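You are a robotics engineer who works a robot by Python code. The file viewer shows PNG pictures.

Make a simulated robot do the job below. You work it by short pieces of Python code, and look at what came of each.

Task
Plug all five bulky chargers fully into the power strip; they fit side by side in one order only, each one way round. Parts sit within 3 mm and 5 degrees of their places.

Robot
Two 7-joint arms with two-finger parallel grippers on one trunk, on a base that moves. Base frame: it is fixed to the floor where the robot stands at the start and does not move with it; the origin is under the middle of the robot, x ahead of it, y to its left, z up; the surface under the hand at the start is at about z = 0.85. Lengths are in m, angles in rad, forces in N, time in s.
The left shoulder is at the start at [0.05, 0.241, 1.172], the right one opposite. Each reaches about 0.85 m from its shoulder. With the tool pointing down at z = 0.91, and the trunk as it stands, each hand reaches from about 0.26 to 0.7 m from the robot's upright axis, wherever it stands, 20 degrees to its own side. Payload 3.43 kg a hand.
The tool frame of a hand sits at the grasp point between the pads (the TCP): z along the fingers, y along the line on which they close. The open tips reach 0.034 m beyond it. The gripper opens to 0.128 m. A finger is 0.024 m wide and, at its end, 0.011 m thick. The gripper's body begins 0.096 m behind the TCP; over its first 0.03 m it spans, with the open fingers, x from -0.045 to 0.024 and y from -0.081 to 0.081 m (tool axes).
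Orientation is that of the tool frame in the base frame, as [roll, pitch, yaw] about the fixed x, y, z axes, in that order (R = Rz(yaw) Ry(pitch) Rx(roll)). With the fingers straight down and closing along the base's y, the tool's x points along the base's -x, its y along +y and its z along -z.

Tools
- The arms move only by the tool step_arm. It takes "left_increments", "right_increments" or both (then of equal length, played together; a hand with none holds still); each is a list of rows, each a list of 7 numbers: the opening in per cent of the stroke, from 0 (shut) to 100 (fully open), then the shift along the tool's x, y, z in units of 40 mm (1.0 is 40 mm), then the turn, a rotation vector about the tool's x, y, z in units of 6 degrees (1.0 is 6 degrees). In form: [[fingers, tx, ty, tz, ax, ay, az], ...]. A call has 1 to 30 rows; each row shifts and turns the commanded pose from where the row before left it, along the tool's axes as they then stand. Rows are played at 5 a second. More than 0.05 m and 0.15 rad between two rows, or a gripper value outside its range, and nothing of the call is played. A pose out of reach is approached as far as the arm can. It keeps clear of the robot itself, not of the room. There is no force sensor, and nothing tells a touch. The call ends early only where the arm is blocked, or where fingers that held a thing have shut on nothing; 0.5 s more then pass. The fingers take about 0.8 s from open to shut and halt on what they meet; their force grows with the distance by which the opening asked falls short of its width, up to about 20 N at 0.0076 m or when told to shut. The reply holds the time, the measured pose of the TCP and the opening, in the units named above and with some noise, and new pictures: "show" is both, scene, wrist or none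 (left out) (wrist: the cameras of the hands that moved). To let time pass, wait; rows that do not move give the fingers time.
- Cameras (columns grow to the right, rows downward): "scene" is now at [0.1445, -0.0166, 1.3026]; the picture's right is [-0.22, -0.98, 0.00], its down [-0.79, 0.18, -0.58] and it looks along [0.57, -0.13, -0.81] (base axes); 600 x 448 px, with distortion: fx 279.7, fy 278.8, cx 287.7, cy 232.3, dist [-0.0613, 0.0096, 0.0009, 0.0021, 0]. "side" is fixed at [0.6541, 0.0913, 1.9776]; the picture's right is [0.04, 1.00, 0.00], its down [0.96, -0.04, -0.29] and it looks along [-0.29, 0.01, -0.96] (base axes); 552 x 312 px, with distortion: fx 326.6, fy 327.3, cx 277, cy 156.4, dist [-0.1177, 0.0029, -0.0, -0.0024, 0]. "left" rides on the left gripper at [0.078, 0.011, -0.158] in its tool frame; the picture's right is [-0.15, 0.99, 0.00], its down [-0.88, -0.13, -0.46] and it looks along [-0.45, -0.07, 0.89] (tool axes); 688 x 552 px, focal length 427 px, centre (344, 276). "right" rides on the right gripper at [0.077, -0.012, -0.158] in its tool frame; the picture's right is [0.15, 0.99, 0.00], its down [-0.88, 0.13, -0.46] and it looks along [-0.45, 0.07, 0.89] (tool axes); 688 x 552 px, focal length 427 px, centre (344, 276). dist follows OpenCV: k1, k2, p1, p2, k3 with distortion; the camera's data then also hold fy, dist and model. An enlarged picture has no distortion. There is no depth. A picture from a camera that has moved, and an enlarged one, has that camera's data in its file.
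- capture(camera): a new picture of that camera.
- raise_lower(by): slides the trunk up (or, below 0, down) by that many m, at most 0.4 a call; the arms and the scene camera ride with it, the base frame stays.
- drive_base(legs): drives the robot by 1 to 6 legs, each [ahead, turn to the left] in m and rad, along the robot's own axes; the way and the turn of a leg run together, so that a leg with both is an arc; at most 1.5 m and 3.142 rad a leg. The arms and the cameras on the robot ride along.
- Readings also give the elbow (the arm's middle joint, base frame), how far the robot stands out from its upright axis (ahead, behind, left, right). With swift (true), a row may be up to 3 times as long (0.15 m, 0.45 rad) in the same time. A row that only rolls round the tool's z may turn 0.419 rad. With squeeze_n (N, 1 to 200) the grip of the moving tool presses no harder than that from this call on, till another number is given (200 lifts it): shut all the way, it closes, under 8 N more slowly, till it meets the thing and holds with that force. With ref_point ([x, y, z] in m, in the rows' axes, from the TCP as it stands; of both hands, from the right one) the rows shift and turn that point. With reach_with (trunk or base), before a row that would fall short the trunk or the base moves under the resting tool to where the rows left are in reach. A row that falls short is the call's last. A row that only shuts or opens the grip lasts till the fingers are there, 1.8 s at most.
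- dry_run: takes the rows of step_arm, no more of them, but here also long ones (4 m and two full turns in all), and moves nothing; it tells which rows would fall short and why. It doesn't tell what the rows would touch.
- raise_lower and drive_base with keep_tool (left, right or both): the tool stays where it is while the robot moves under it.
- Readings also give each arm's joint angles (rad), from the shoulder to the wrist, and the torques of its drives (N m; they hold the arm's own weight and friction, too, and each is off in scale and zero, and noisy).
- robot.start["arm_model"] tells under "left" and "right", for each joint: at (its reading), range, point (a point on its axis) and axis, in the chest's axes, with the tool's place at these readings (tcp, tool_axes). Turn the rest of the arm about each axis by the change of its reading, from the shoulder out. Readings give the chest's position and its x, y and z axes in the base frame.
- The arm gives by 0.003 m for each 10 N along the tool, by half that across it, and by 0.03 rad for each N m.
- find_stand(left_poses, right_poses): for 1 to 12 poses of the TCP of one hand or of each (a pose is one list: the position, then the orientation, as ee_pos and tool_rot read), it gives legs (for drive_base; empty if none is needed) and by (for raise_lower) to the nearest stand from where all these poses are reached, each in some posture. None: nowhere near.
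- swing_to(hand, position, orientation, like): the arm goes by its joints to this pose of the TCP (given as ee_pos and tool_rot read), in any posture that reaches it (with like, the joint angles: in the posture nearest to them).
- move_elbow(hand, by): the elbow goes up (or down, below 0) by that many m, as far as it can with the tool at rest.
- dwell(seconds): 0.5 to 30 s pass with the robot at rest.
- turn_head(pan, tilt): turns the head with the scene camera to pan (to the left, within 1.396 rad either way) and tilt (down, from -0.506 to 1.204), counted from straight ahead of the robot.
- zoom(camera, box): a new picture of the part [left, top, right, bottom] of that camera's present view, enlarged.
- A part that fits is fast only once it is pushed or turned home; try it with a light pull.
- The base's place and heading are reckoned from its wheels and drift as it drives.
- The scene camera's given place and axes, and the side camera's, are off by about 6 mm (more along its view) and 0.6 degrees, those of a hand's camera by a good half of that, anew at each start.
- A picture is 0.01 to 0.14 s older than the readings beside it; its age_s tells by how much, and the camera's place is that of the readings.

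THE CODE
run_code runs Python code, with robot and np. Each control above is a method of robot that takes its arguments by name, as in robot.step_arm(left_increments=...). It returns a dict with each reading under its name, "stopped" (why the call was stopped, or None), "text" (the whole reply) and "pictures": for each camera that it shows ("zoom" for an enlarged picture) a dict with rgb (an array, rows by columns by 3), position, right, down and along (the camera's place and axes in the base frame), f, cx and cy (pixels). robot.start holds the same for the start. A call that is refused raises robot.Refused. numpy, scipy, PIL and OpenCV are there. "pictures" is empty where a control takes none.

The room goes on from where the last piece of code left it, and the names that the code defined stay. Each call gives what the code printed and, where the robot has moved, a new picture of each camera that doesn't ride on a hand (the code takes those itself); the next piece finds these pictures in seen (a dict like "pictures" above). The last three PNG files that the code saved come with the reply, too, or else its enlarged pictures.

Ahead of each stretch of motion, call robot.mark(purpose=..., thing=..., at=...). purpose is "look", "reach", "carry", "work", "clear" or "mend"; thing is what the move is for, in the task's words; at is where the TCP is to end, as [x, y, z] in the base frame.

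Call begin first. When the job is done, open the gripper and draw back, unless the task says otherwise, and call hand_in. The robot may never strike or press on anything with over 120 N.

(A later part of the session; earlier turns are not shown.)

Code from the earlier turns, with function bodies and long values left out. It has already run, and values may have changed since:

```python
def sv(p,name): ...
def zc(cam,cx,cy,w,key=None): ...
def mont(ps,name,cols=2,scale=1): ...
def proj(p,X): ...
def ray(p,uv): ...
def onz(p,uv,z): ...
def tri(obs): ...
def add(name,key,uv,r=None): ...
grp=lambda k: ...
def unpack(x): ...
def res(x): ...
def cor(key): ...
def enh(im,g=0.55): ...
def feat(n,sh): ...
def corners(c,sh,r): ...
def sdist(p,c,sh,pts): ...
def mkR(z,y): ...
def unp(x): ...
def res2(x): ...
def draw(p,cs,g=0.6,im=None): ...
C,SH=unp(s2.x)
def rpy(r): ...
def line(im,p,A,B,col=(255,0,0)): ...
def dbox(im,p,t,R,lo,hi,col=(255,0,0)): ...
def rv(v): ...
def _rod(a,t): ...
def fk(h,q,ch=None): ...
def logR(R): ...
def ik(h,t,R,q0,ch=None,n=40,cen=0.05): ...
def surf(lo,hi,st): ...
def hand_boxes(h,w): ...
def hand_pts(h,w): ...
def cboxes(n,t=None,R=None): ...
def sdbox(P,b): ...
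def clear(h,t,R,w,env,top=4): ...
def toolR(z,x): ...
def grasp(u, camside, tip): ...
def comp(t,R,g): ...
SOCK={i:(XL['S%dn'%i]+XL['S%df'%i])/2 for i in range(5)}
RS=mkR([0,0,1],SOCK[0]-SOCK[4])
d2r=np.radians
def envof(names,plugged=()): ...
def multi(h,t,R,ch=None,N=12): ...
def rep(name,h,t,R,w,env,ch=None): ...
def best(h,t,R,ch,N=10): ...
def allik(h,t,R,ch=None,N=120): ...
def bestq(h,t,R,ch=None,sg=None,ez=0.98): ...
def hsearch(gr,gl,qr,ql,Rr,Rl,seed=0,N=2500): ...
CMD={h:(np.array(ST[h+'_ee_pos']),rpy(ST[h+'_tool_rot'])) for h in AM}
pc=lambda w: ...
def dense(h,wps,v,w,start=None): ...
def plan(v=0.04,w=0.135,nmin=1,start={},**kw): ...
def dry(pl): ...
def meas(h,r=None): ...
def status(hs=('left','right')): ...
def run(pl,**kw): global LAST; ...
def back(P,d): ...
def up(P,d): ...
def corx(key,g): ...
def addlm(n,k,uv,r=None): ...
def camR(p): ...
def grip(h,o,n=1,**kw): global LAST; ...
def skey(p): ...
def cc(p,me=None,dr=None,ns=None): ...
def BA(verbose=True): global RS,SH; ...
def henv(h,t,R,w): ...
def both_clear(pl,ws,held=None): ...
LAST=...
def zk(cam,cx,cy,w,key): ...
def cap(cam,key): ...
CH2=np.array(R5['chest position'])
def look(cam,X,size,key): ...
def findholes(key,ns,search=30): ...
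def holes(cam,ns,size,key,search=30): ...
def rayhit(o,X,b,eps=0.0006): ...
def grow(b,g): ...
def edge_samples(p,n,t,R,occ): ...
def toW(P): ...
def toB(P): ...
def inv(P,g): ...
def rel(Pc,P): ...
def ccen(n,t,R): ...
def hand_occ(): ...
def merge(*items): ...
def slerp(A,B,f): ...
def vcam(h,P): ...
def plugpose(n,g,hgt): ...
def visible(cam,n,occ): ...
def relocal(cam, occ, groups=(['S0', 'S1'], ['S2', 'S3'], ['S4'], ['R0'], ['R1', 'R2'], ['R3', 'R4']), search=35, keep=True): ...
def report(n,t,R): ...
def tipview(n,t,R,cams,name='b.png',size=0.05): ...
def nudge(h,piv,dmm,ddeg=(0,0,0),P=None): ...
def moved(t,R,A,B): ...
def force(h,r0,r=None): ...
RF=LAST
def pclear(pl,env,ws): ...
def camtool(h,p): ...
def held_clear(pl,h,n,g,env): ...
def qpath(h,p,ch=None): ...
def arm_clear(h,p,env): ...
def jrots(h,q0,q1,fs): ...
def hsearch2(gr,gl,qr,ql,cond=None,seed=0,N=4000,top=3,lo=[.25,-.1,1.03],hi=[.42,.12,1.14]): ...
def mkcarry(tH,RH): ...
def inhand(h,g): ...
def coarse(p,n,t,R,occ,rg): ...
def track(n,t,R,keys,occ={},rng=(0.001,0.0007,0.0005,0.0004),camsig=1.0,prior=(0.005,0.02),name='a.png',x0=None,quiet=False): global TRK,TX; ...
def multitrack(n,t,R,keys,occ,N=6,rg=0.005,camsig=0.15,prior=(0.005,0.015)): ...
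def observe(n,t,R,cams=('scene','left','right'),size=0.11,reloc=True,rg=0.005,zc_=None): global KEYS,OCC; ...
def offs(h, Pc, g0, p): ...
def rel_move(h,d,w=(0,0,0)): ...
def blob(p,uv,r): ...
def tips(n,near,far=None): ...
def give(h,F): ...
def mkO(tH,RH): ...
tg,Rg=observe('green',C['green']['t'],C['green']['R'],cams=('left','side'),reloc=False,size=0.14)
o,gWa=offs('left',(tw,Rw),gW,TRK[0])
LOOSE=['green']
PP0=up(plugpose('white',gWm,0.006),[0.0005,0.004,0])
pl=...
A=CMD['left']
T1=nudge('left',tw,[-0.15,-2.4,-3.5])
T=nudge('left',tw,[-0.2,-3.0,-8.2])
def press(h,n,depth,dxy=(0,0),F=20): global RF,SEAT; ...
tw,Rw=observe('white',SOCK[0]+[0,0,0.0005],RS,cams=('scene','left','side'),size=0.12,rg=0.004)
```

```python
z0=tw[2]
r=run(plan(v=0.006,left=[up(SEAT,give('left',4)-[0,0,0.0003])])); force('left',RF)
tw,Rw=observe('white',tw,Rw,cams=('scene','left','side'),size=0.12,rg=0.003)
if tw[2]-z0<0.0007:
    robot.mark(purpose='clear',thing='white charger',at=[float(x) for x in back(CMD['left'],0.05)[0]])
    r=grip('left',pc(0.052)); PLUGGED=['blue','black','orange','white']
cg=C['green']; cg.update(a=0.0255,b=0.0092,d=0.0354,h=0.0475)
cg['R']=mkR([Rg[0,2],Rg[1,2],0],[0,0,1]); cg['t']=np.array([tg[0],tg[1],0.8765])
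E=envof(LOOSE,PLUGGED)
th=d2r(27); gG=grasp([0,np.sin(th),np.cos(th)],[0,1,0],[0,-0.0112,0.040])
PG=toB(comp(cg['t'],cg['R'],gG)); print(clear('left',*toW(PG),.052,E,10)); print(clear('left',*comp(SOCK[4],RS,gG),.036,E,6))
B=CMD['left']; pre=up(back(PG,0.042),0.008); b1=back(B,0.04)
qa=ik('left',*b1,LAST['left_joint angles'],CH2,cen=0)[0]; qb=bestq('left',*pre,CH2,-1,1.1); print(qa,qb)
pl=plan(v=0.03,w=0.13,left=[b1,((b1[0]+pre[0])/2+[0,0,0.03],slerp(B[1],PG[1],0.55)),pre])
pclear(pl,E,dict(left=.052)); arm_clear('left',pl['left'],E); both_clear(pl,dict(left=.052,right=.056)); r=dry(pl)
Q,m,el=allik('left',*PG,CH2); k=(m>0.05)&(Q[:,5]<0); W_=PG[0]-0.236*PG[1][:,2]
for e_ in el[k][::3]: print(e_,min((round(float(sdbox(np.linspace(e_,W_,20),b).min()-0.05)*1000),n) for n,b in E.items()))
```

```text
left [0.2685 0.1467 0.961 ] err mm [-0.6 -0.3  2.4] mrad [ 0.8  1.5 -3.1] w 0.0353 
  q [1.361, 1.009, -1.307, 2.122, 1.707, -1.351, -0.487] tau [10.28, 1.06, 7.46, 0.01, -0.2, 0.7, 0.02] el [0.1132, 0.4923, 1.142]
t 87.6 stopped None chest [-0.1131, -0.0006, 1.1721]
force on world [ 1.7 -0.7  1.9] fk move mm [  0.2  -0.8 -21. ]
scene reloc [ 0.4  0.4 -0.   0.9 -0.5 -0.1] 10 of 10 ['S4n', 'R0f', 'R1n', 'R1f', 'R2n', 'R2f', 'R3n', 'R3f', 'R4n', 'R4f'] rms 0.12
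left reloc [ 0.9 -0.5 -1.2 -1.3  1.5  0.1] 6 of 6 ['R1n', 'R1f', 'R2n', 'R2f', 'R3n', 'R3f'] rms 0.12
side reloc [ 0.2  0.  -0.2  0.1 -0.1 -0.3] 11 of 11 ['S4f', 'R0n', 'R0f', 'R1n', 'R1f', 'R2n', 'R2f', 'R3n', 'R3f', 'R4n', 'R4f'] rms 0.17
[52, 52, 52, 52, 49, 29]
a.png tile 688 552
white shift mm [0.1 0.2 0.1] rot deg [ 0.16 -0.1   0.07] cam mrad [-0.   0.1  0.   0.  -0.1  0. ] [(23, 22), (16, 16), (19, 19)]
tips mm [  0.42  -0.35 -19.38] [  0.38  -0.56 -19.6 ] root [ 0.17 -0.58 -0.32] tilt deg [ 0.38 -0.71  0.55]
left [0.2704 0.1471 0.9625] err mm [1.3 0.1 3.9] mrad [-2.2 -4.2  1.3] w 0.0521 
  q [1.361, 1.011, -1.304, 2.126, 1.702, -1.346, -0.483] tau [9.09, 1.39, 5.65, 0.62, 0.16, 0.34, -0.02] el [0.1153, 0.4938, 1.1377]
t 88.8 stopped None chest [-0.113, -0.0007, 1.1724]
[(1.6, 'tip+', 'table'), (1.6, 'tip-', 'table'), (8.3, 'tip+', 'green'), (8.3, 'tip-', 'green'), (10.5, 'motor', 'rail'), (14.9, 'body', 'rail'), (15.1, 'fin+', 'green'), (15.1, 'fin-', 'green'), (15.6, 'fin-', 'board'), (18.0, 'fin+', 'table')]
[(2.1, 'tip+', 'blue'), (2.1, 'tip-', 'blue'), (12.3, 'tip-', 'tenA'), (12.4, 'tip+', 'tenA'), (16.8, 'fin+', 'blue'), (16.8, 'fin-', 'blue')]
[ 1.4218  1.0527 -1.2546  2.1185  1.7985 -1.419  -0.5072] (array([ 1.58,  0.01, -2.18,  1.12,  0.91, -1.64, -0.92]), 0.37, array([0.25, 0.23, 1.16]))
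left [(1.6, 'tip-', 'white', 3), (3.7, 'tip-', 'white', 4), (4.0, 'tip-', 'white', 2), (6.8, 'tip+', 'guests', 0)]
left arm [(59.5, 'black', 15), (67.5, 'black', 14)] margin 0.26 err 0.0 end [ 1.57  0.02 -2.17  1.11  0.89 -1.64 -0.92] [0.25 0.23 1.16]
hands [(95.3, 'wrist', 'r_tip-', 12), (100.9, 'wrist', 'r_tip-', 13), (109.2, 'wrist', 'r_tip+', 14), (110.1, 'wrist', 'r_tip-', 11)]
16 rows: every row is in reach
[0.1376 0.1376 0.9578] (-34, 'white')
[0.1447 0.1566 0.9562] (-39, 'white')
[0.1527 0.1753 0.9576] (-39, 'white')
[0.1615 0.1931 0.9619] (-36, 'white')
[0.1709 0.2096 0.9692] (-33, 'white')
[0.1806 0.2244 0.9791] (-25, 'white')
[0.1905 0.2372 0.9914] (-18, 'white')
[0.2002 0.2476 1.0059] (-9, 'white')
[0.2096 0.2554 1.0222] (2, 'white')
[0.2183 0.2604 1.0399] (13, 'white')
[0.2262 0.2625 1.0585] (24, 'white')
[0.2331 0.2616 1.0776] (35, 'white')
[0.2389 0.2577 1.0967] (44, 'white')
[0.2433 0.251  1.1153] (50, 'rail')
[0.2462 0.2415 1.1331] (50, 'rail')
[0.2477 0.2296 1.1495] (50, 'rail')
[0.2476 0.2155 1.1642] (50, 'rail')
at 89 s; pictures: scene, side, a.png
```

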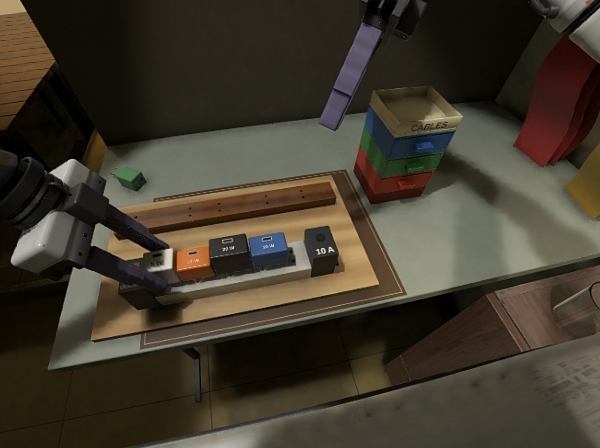

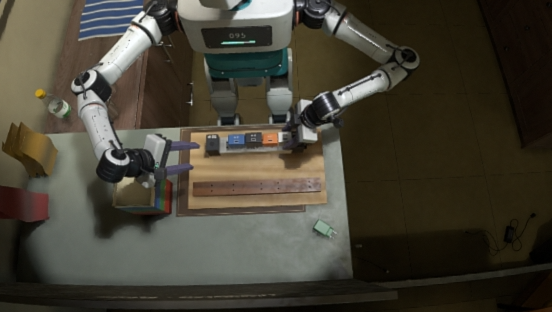

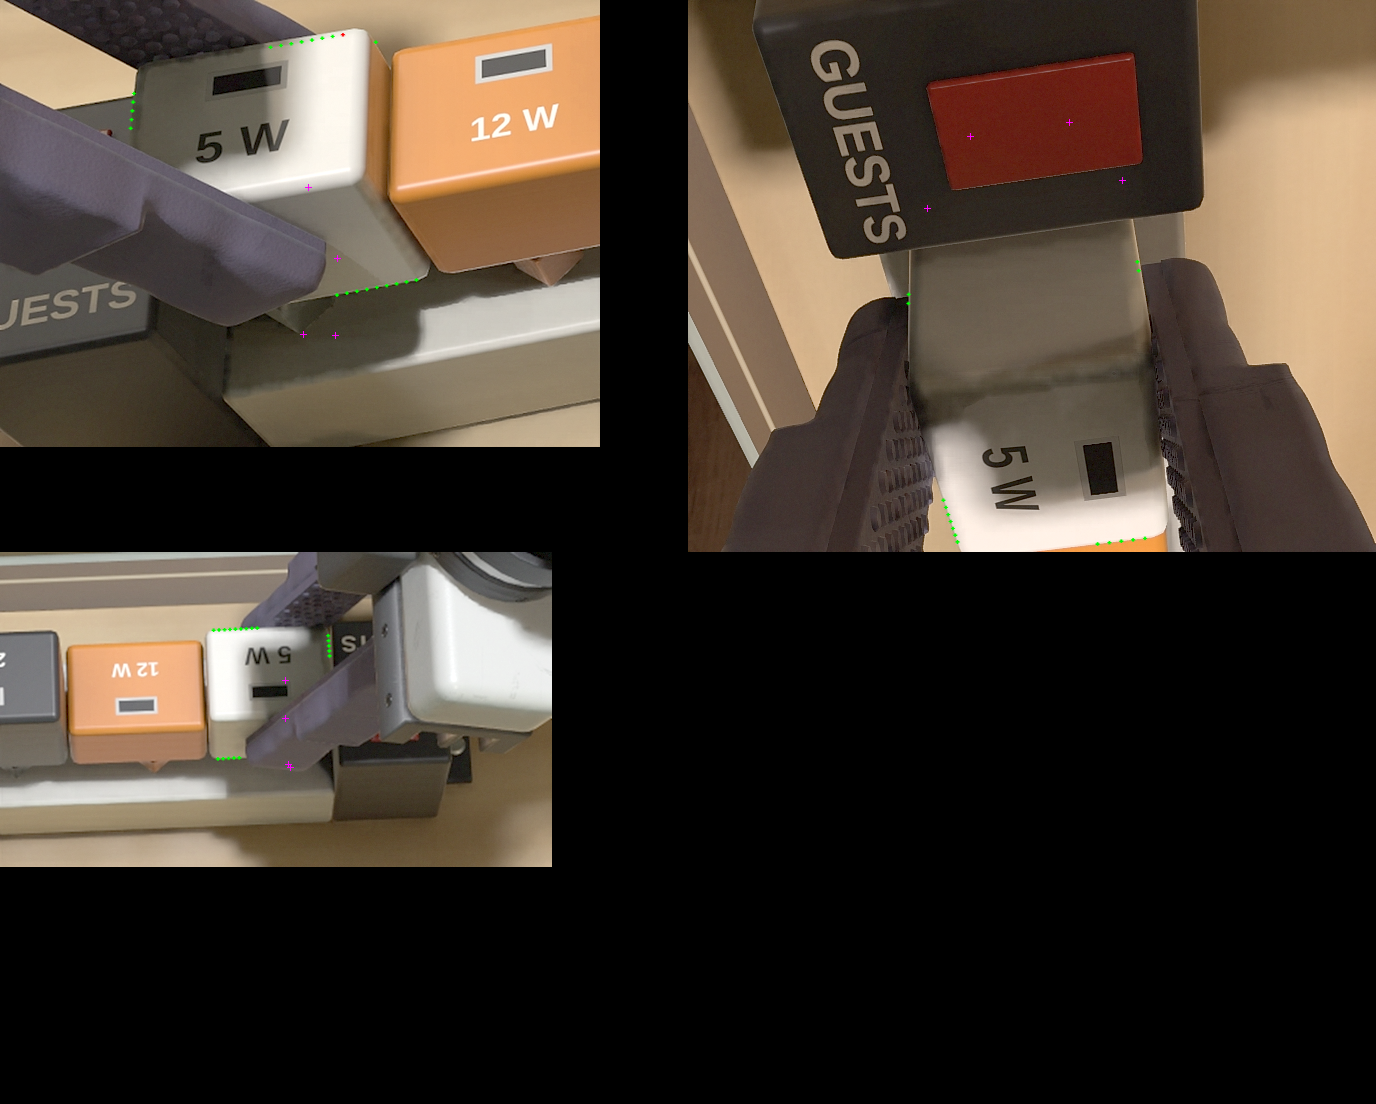

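```python
pre=up(back(PG,0.04),0.022); b1=back(B,0.05)
pl=plan(v=0.03,w=0.13,left=[back(B,0.03),up(b1,[0.004,0,0.006]),((b1[0]+pre[0])/2+[0,0,0.045],slerp(B[1],PG[1],0.6)),pre])
pclear(pl,E,dict(left=.052)); both_clear(pl,dict(left=.052,right=.056))
for cen in(0,0.005):
    q=np.array(LAST['left_joint angles']); o=[]
    for t,R in list(zip(pl['left']['T'],pl['left']['R']))+[PG]:
        q,e,m,P=ik('left',t,R,q,CH2,n=8,cen=cen); o.append(min(round(float(sdbox(np.linspace(P[3],P[5],20),b).min()-0.05)*1000) for b in E.values()))
    print(cen,np.round(q,2),P[3],o[-6:])
r=dry(pl)
```

```text
left [(6.2, 'tip+', 'guests', 0), (7.6, 'tip-', 'white', 1), (18.1, 'tip-', 'white', 4), (19.2, 'tip-', 'white', 5)]
hands [(91.9, 'wrist', 'r_tip-', 13), (97.1, 'wrist', 'r_tip-', 14), (105.7, 'wrist', 'r_tip+', 15), (105.7, 'wrist', 'r_tip-', 12)]
0 [ 1.46  0.07 -2.08  1.01  0.74 -1.58 -1.  ] [0.2454 0.2448 1.1275] [142, 116, 95, 79, 72, 50]
0.005 [ 1.48  0.05 -2.14  1.01  0.8  -1.56 -0.98] [0.2465 0.2404 1.1348] [142, 116, 95, 80, 73, 50]
17 rows: every row is in reach
at 89 s; pictures: scene, side
```

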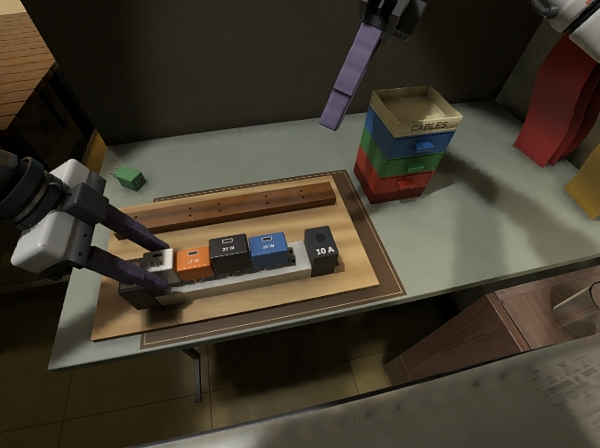

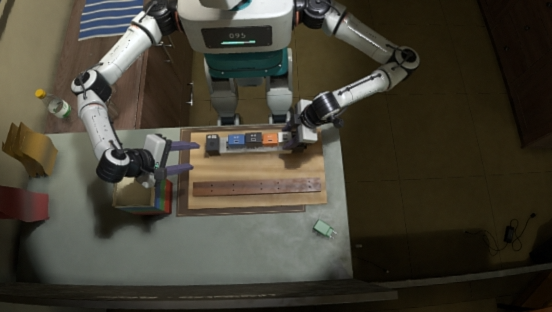

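```python
robot.mark(purpose='reach',thing='green charger',at=[float(x) for x in PG[0]])
r=run(pl)
tg,Rg=observe('green',cg['t'],cg['R'],cams=('left','side'),reloc=False,size=0.14)
o,g=offs('left',(tg,Rg),gG,TRK[0]); print(tg)
mont([enh(cap('left','_b')['rgb']),enh(cap('right','_a')['rgb'])],'b.png')
```

```text
left [0.5242 0.1881 0.9261] err mm [0.3 0.2 5.2] mrad [ 3.7 -4.1 -2.5] w 0.0521 
  q [1.621, 0.019, -2.183, 1.15, 0.932, -1.644, -0.923] tau [15.68, 0.79, 4.28, -1.78, -0.87, -0.55, 0.03] el [0.2467, 0.2305, 1.1763]
t 92.7 stopped None chest [-0.1121, -0.0013, 1.1731]
[173, 172, 172, 145, 142, 111]
a.png tile 688 552
green shift mm [0.4 0.6 2.8] rot deg [ 0.03 -0.06  0.41] cam mrad [2.2 1.9 2.8 1.1] [(109, 105), (86, 86)]
left off [ 24.   -2.1 -49.2   0.7   4.3   5.7]
[0.5856 0.2712 0.8771]
b.png tile 688 552
at 93 s; pictures: scene, side, a.png, b.png
```

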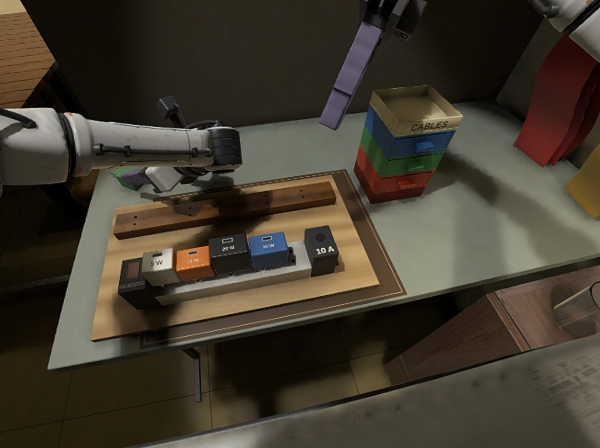

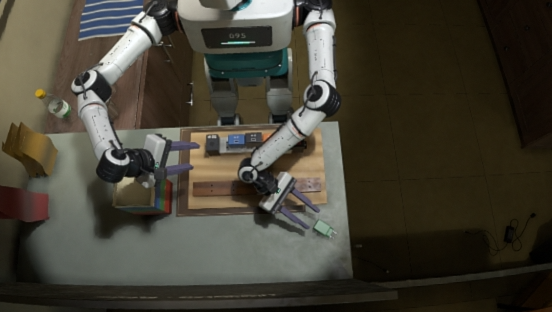

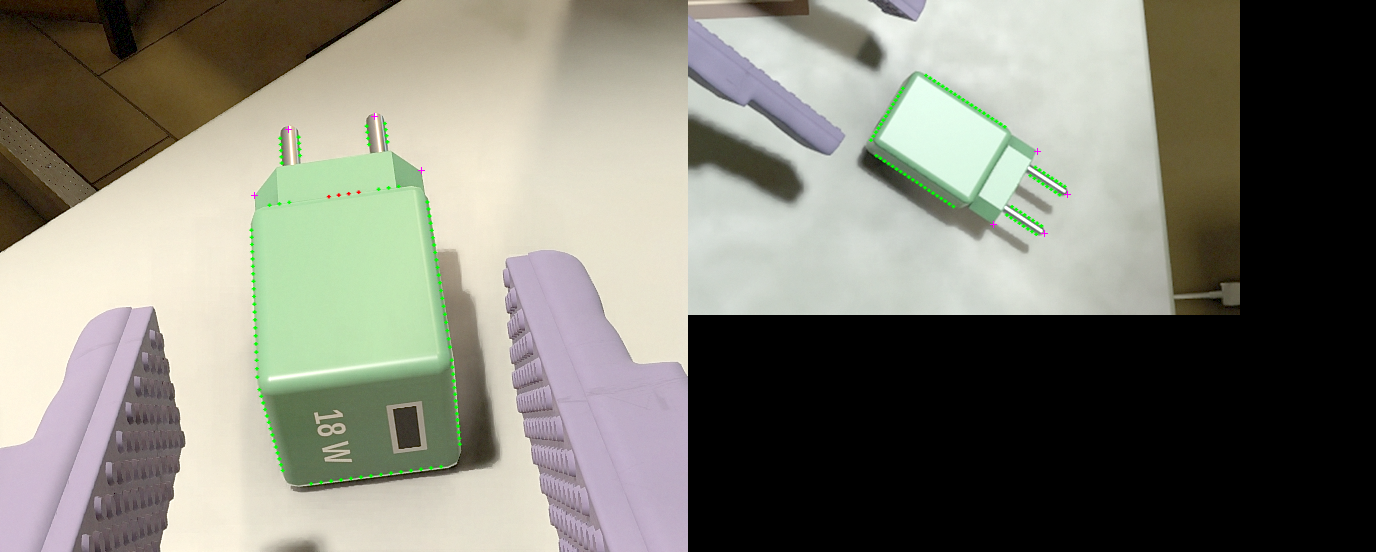

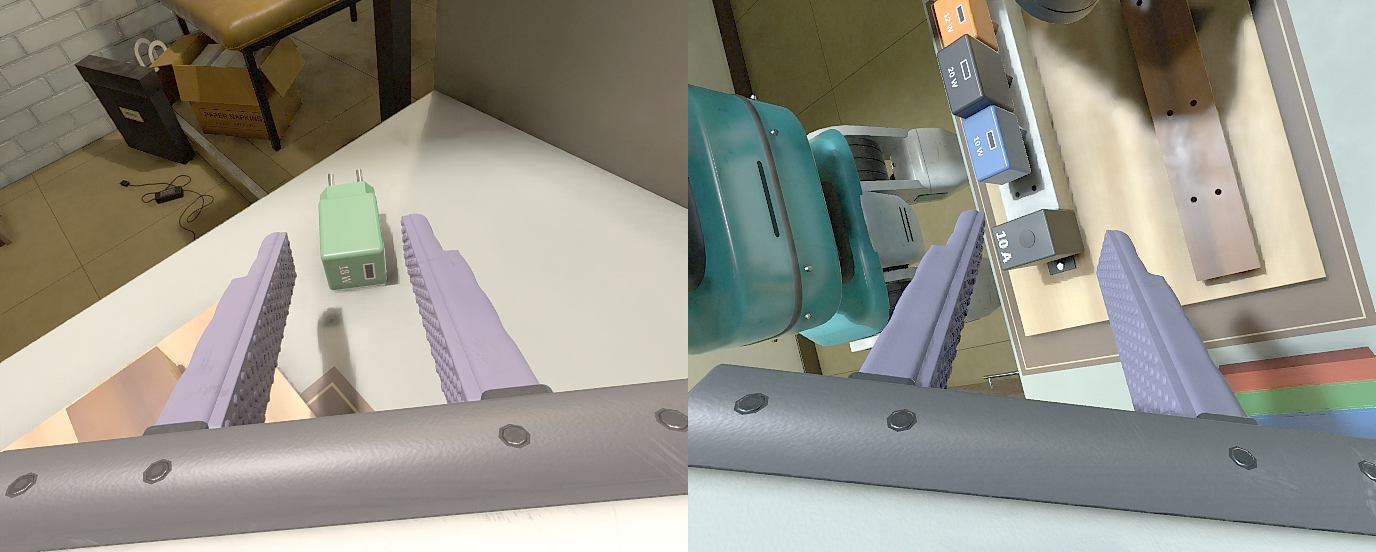

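```python
T=rel_move('left',[-0.0235,0.0006,0.049])
r=run(plan(v=0.016,left=[T]))
if not r['stopped'] and np.linalg.norm(meas('left')[0]-T[0])<0.007: r=grip('left',0)
tg,Rg=observe('green',tg,Rg,cams=('left','side'),reloc=False,size=0.14)
o,gGa=offs('left',(tg,Rg),gG,TRK[0])
LOOSE=[]; E=envof(LOOSE,PLUGGED); B=CMD['left']
gGm=(gG[0]+gG[1]@[o[0],0,o[2]],gG[1]@rv([0,o[4],0]))
PP4=up(plugpose('green',gGm,0.007),[0.0005,-0.0025,0])
pl=plan(v=0.035,w=0.14,left=[up(B,[-0.003,-0.003,0.03]),((B[0]+PP4[0])/2+[0.01,0,0.07],slerp(B[1],PP4[1],0.6)),(PP4[0]+[0.008,-0.003,0.06],slerp(B[1],PP4[1],0.99)),up(PP4,[0,-0.003,0.03]),PP4])
pclear(pl,E,dict(left=.036)); held_clear(pl,'left','green',gGm,E); both_clear(pl,dict(left=.036,right=.056),('left','green',gGm)); arm_clear('left',pl['left'],E); r=dry(pl)
```

```text
left [0.5433 0.2152 0.881 ] err mm [-0.3  0.8  3.3] mrad [ 2.4 -6.  -3.9] w 0.0521 
  q [1.489, 0.042, -2.159, 1.005, 0.813, -1.557, -0.965] tau [15.48, -0.32, 3.67, -1.43, -0.89, -0.63, 0.04] el [0.2452, 0.2359, 1.1361]
t 94.1 stopped None chest [-0.1133, -0.0008, 1.1728]
left [0.5432 0.215  0.881 ] err mm [-0.4  0.6  3.3] mrad [ 0.5 -3.5 -0.1] w 0.0351 
  q [1.491, 0.042, -2.159, 1.005, 0.813, -1.557, -0.963] tau [15.8, 0.01, 3.7, -1.75, -0.86, -0.63, 0.03] el [0.2452, 0.2359, 1.1361]
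t 95.1 stopped None chest [-0.1132, -0.0007, 1.1728]
[124, 124, 124, 104, 97, 79]
a.png tile 688 552
green shift mm [-0.  -0.5  0.4] rot deg [ 0.23 -0.02  0.51] cam mrad [1.4 0.3 1.9 0.7] [(71, 71), (65, 65)]
left off [ 0.4 -1.2 -0.5  5.1 -0.4 12.6]
left [(12.5, 'tip+', 'table', 0), (15.7, 'tip+', 'blue', 17), (27.2, 'tip+', 'blue', 16), (37.4, 'motor', 'rail', 1)]
held [(3.6, 'tenA', 17), (5.7, 'blue', 16), (8.2, 'table', 0), (13.8, 'blue', 14), (13.8, 'blue', 15)]
hands [(53.5, 'fin+', 'r_tip-', 14), (64.8, 'fin+', 'r_tip-', 15), (66.0, 'tip-', 'green', 14), (71.4, 'body', 'r_tip-', 16)]
left arm [(55.5, 'rail', 0), (77.5, 'black', 1)] margin 0.27 err 0.0 end [ 1.59  0.38 -1.48  1.89  1.64 -1.19 -0.06] [0.23 0.34 1.18]
18 rows: every row is in reach
at 95 s; pictures: scene, side, a.png
```

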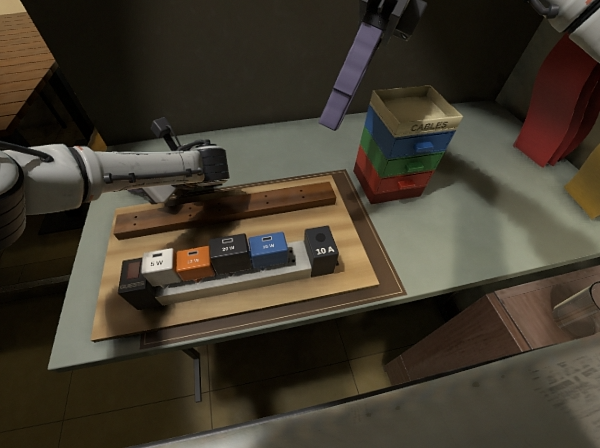

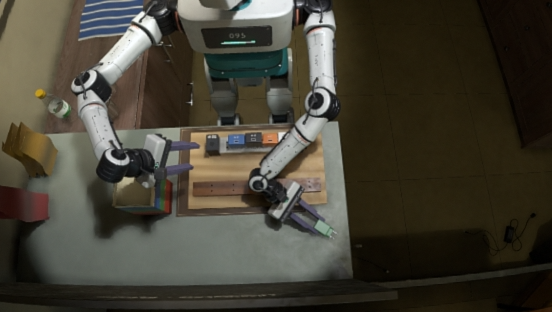

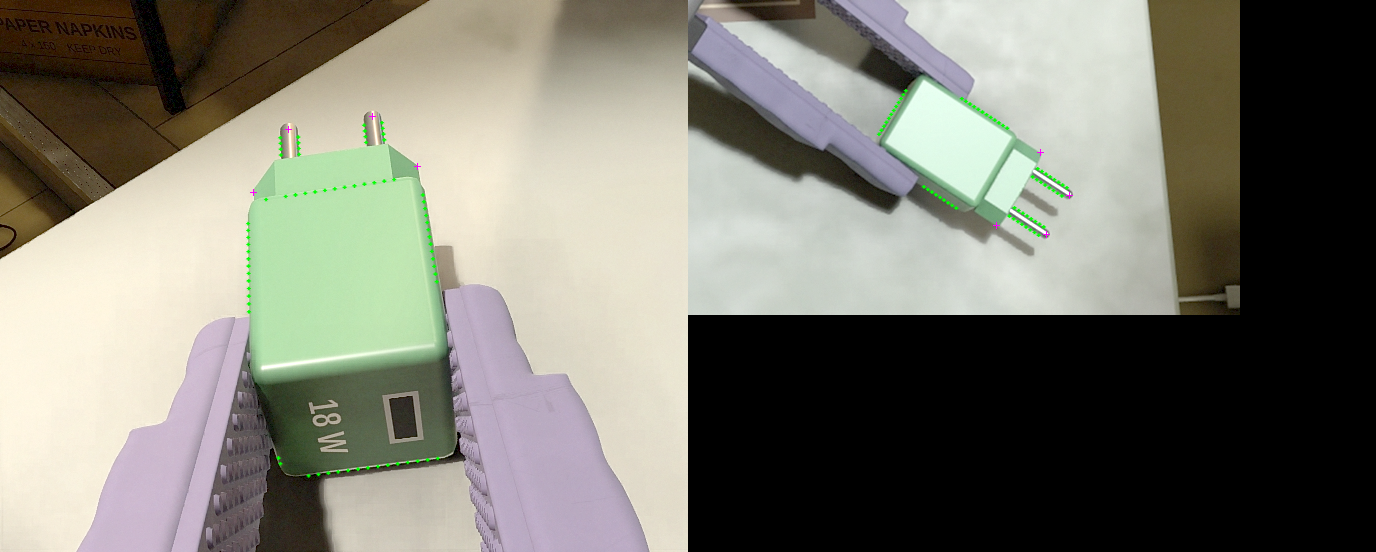

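```python
pl=plan(v=0.028,w=0.13,left=[up(B,[-0.003,-0.003,0.03]),((B[0]+PP4[0])/2+[0.01,0,0.07],slerp(B[1],PP4[1],0.6)),(PP4[0]+[0.008,-0.004,0.064],slerp(B[1],PP4[1],0.99)),up(PP4,[0,-0.003,0.03]),PP4])
held_clear(pl,'left','green',gGm,E)
robot.mark(purpose='carry',thing='green charger',at=[float(x) for x in PP4[0]])
r=run(pl)
tg,Rg=observe('green',*inhand('left',gGa),size=0.12); tipview('green',tg,Rg,['scene','right'])
```

```text
held [(3.6, 'tenA', 20), (5.2, 'blue', 19), (5.5, 'table', 0), (11.8, 'blue', 18), (15.1, 'blue', 16)]
left [ 0.2688 -0.0665  0.9979] err mm [-0.8 -0.3  0.8] mrad [ 2.6 -2.3  4.7] w 0.0351 
  q [1.454, 0.356, -1.319, 1.895, 1.552, -1.337, -0.047] tau [11.77, -0.21, 6.67, 0.51, 0.0, 0.44, -0.05] el [0.2298, 0.3291, 1.1412]
t 99.7 stopped None chest [-0.1124, -0.0001, 1.1707]
scene reloc [-0.2  0.  -0.   0.1  0.2  0.2] 6 of 6 ['R0n', 'R0f', 'R1n', 'R1f', 'R4n', 'R4f'] rms 0.15
left reloc [-0.5 -0.9 -0.6  0.3  0.4 -1.4] 4 of 4 ['R3n', 'R3f', 'R4n', 'R4f'] rms 0.09
right reloc [-0.5 -0.2  0.4  0.1 -1.5 -0.4] 4 of 4 ['R3n', 'R3f', 'R4n', 'R4f'] rms 0.06
[103, 103, 103, 102, 102, 75]
a.png tile 688 552
green shift mm [ 0.1  1.2 -0.5] rot deg [-0.47  0.03 -0.69] cam mrad [-0.   0.3  0.   0.1  0.2 -0.1] [(54, 54), (36, 36), (31, 30)]
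tips mm [-0.42 -2.57  8.97] [-0.46 -2.65  8.97] root [-0.45 -2.53 28.15] tilt deg [-0.22 -0.02  0.24]
b.png tile 688 552
at 100 s; pictures: scene, side, a.png, b.png
```

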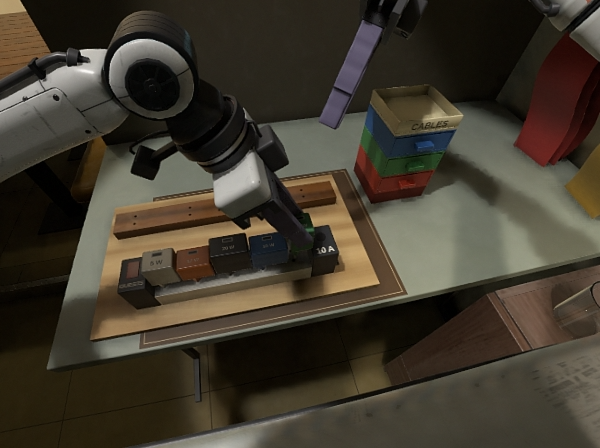

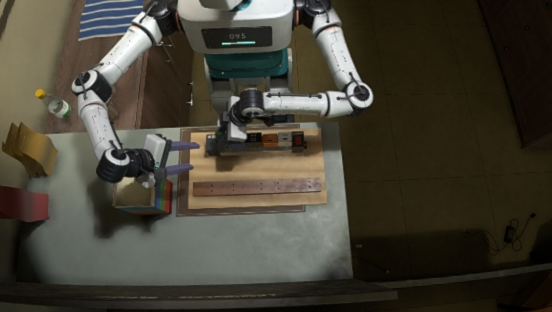

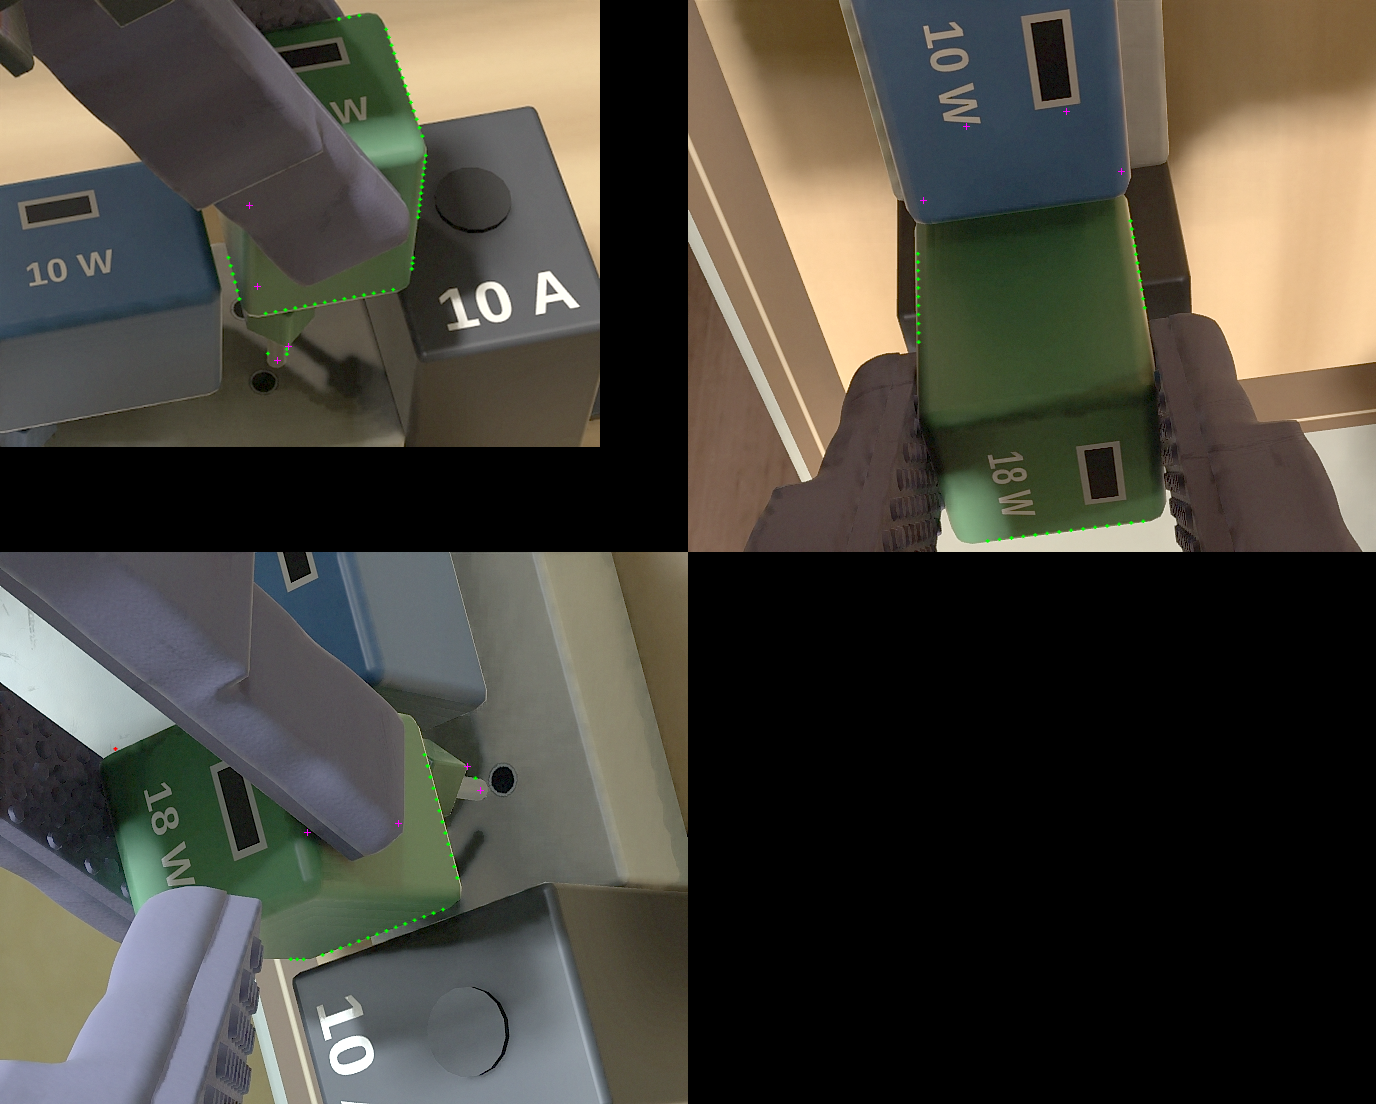

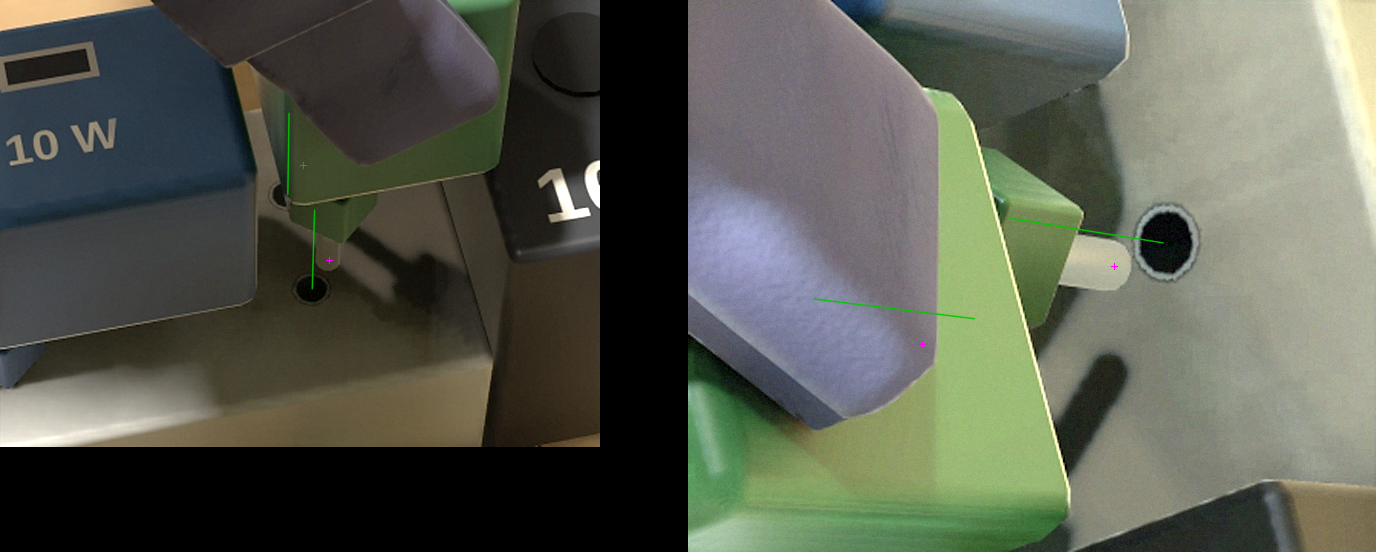

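```python
A=CMD['left']; T1=nudge('left',tg,[0.3,2.2,-3.2]); T=nudge('left',tg,[0.4,2.55,-7.4])
r=run(plan(v=0.004,left=[T1,T]))
tg,Rg=observe('green',*moved(tg,Rg,A,T),size=0.12,rg=0.002); tipview('green',tg,Rg,['scene','right'],name='a.png')
```

```text
left [ 0.2698 -0.0644  0.9919] err mm [-0.2 -0.8  2.2] mrad [ 4.6 -1.4  1.2] w 0.0351 
  q [1.442, 0.363, -1.328, 1.899, 1.541, -1.33, -0.054] tau [11.8, -1.16, 6.56, 0.66, -0.04, 0.6, 0.01] el [0.2335, 0.3336, 1.1381]
t 100.7 stopped None chest [-0.1124, -0.0002, 1.1707]
scene reloc [ 0.  -0.   0.   0.1  0.   0.1] 6 of 6 ['R0n', 'R0f', 'R1n', 'R1f', 'R4n', 'R4f'] rms 0.05
left reloc [ 1.  -0.2 -0.7  0.6  1.4  0.6] 4 of 4 ['R3n', 'R3f', 'R4n', 'R4f'] rms 0.08
right reloc [-0.6 -0.2  0.4  0.2 -1.6 -0.3] 4 of 4 ['R3n', 'R3f', 'R4n', 'R4f'] rms 0.05
[82, 81, 78, 78, 78, 76]
a.png tile 688 552
green shift mm [ 0.6 -0.5  0.4] rot deg [ 0.12 -0.4  -0.27] cam mrad [-0.   0.2 -0.   0.1  0.2 -0.1] [(45, 45), (21, 21), (29, 28)]
tips mm [ 0.73 -0.51  2.07] [ 0.69 -0.5   1.94] root [ 0.57 -0.47 21.18] tilt deg [-0.1  -0.42 -0.03]
a.png tile 688 552
at 101 s; pictures: scene, side, a.png
```

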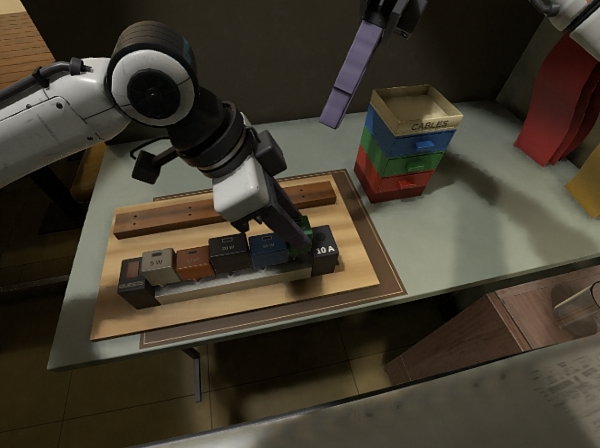

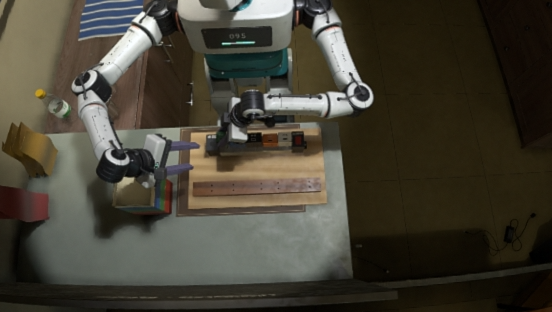

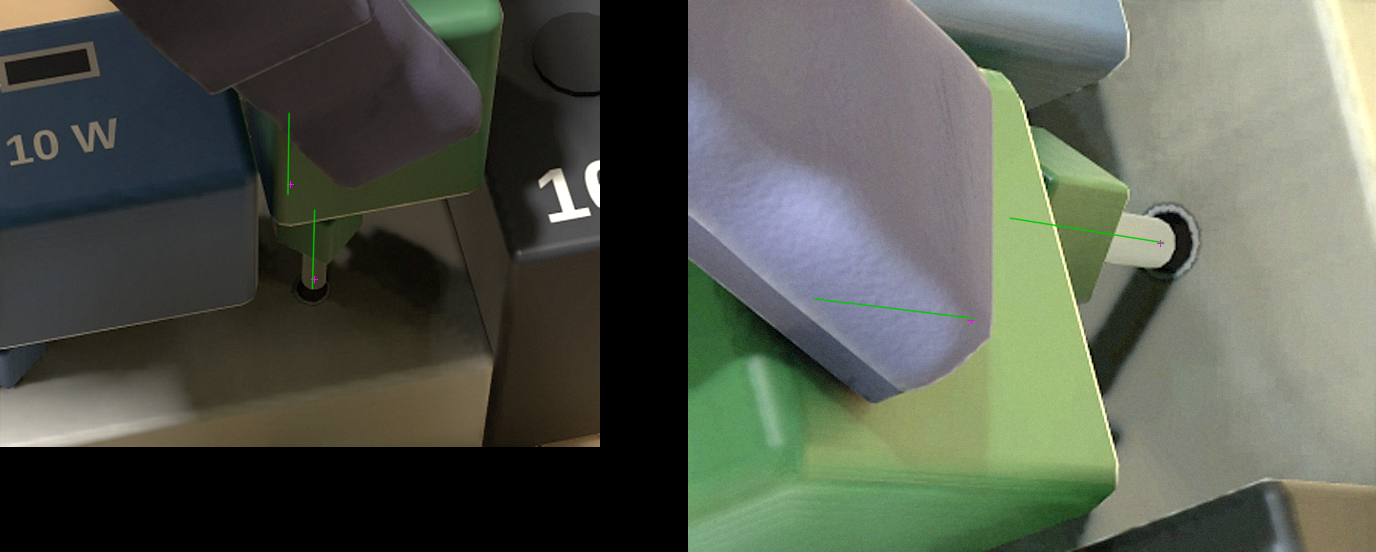

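```python
r=press('left','green',20.9,(-0.55,0.35))
tg,Rg=observe('green',SOCK[4]+[0,0,0.0005],RS,size=0.12,rg=0.004)
```

```text
left [ 0.2687 -0.064   0.9716] err mm [-0.8  0.5  8.2] mrad [ 5.6 -5.   0. ] w 0.0351 
  q [1.403, 0.367, -1.356, 1.904, 1.494, -1.302, -0.061] tau [7.35, -1.39, 2.75, 0.27, -0.08, 0.3, -0.03] el [0.2326, 0.335, 1.1241]
t 102.9 stopped None chest [-0.1124, -0.0008, 1.1717]
force on world [  0.4  -3.7 -11.8] fk move mm [  0.1  -1.1 -20.5]
scene reloc [-0.  -0.   0.   0.2  0.1 -0.1] 4 of 4 ['R0n', 'R1n', 'R4n', 'R4f'] rms 0.04
left reloc [ 1.3 -0.3 -0.3  0.7  1.9 -0. ] 4 of 4 ['R3n', 'R3f', 'R4n', 'R4f'] rms 0.12
right reloc [-0.5 -0.4  1.  -0.1 -1.8 -0.6] 4 of 4 ['R3n', 'R3f', 'R4n', 'R4f'] rms 0.09
[72, 70, 69, 69, 65, 65]
a.png tile 688 552
green shift mm [ 0.2 -0.3 -0.8] rot deg [0.38 0.08 0.11] cam mrad [ 0.1 -0.  -0.  -0.  -0.  -0. ] [(38, 36), (13, 13), (26, 25)]
tips mm [  0.23  -0.11 -19.48] [  0.19  -0.14 -19.45] root [ 0.24 -0.25 -0.29] tilt deg [0.38 0.08 0.11]
at 103 s; pictures: scene, side, a.png
```

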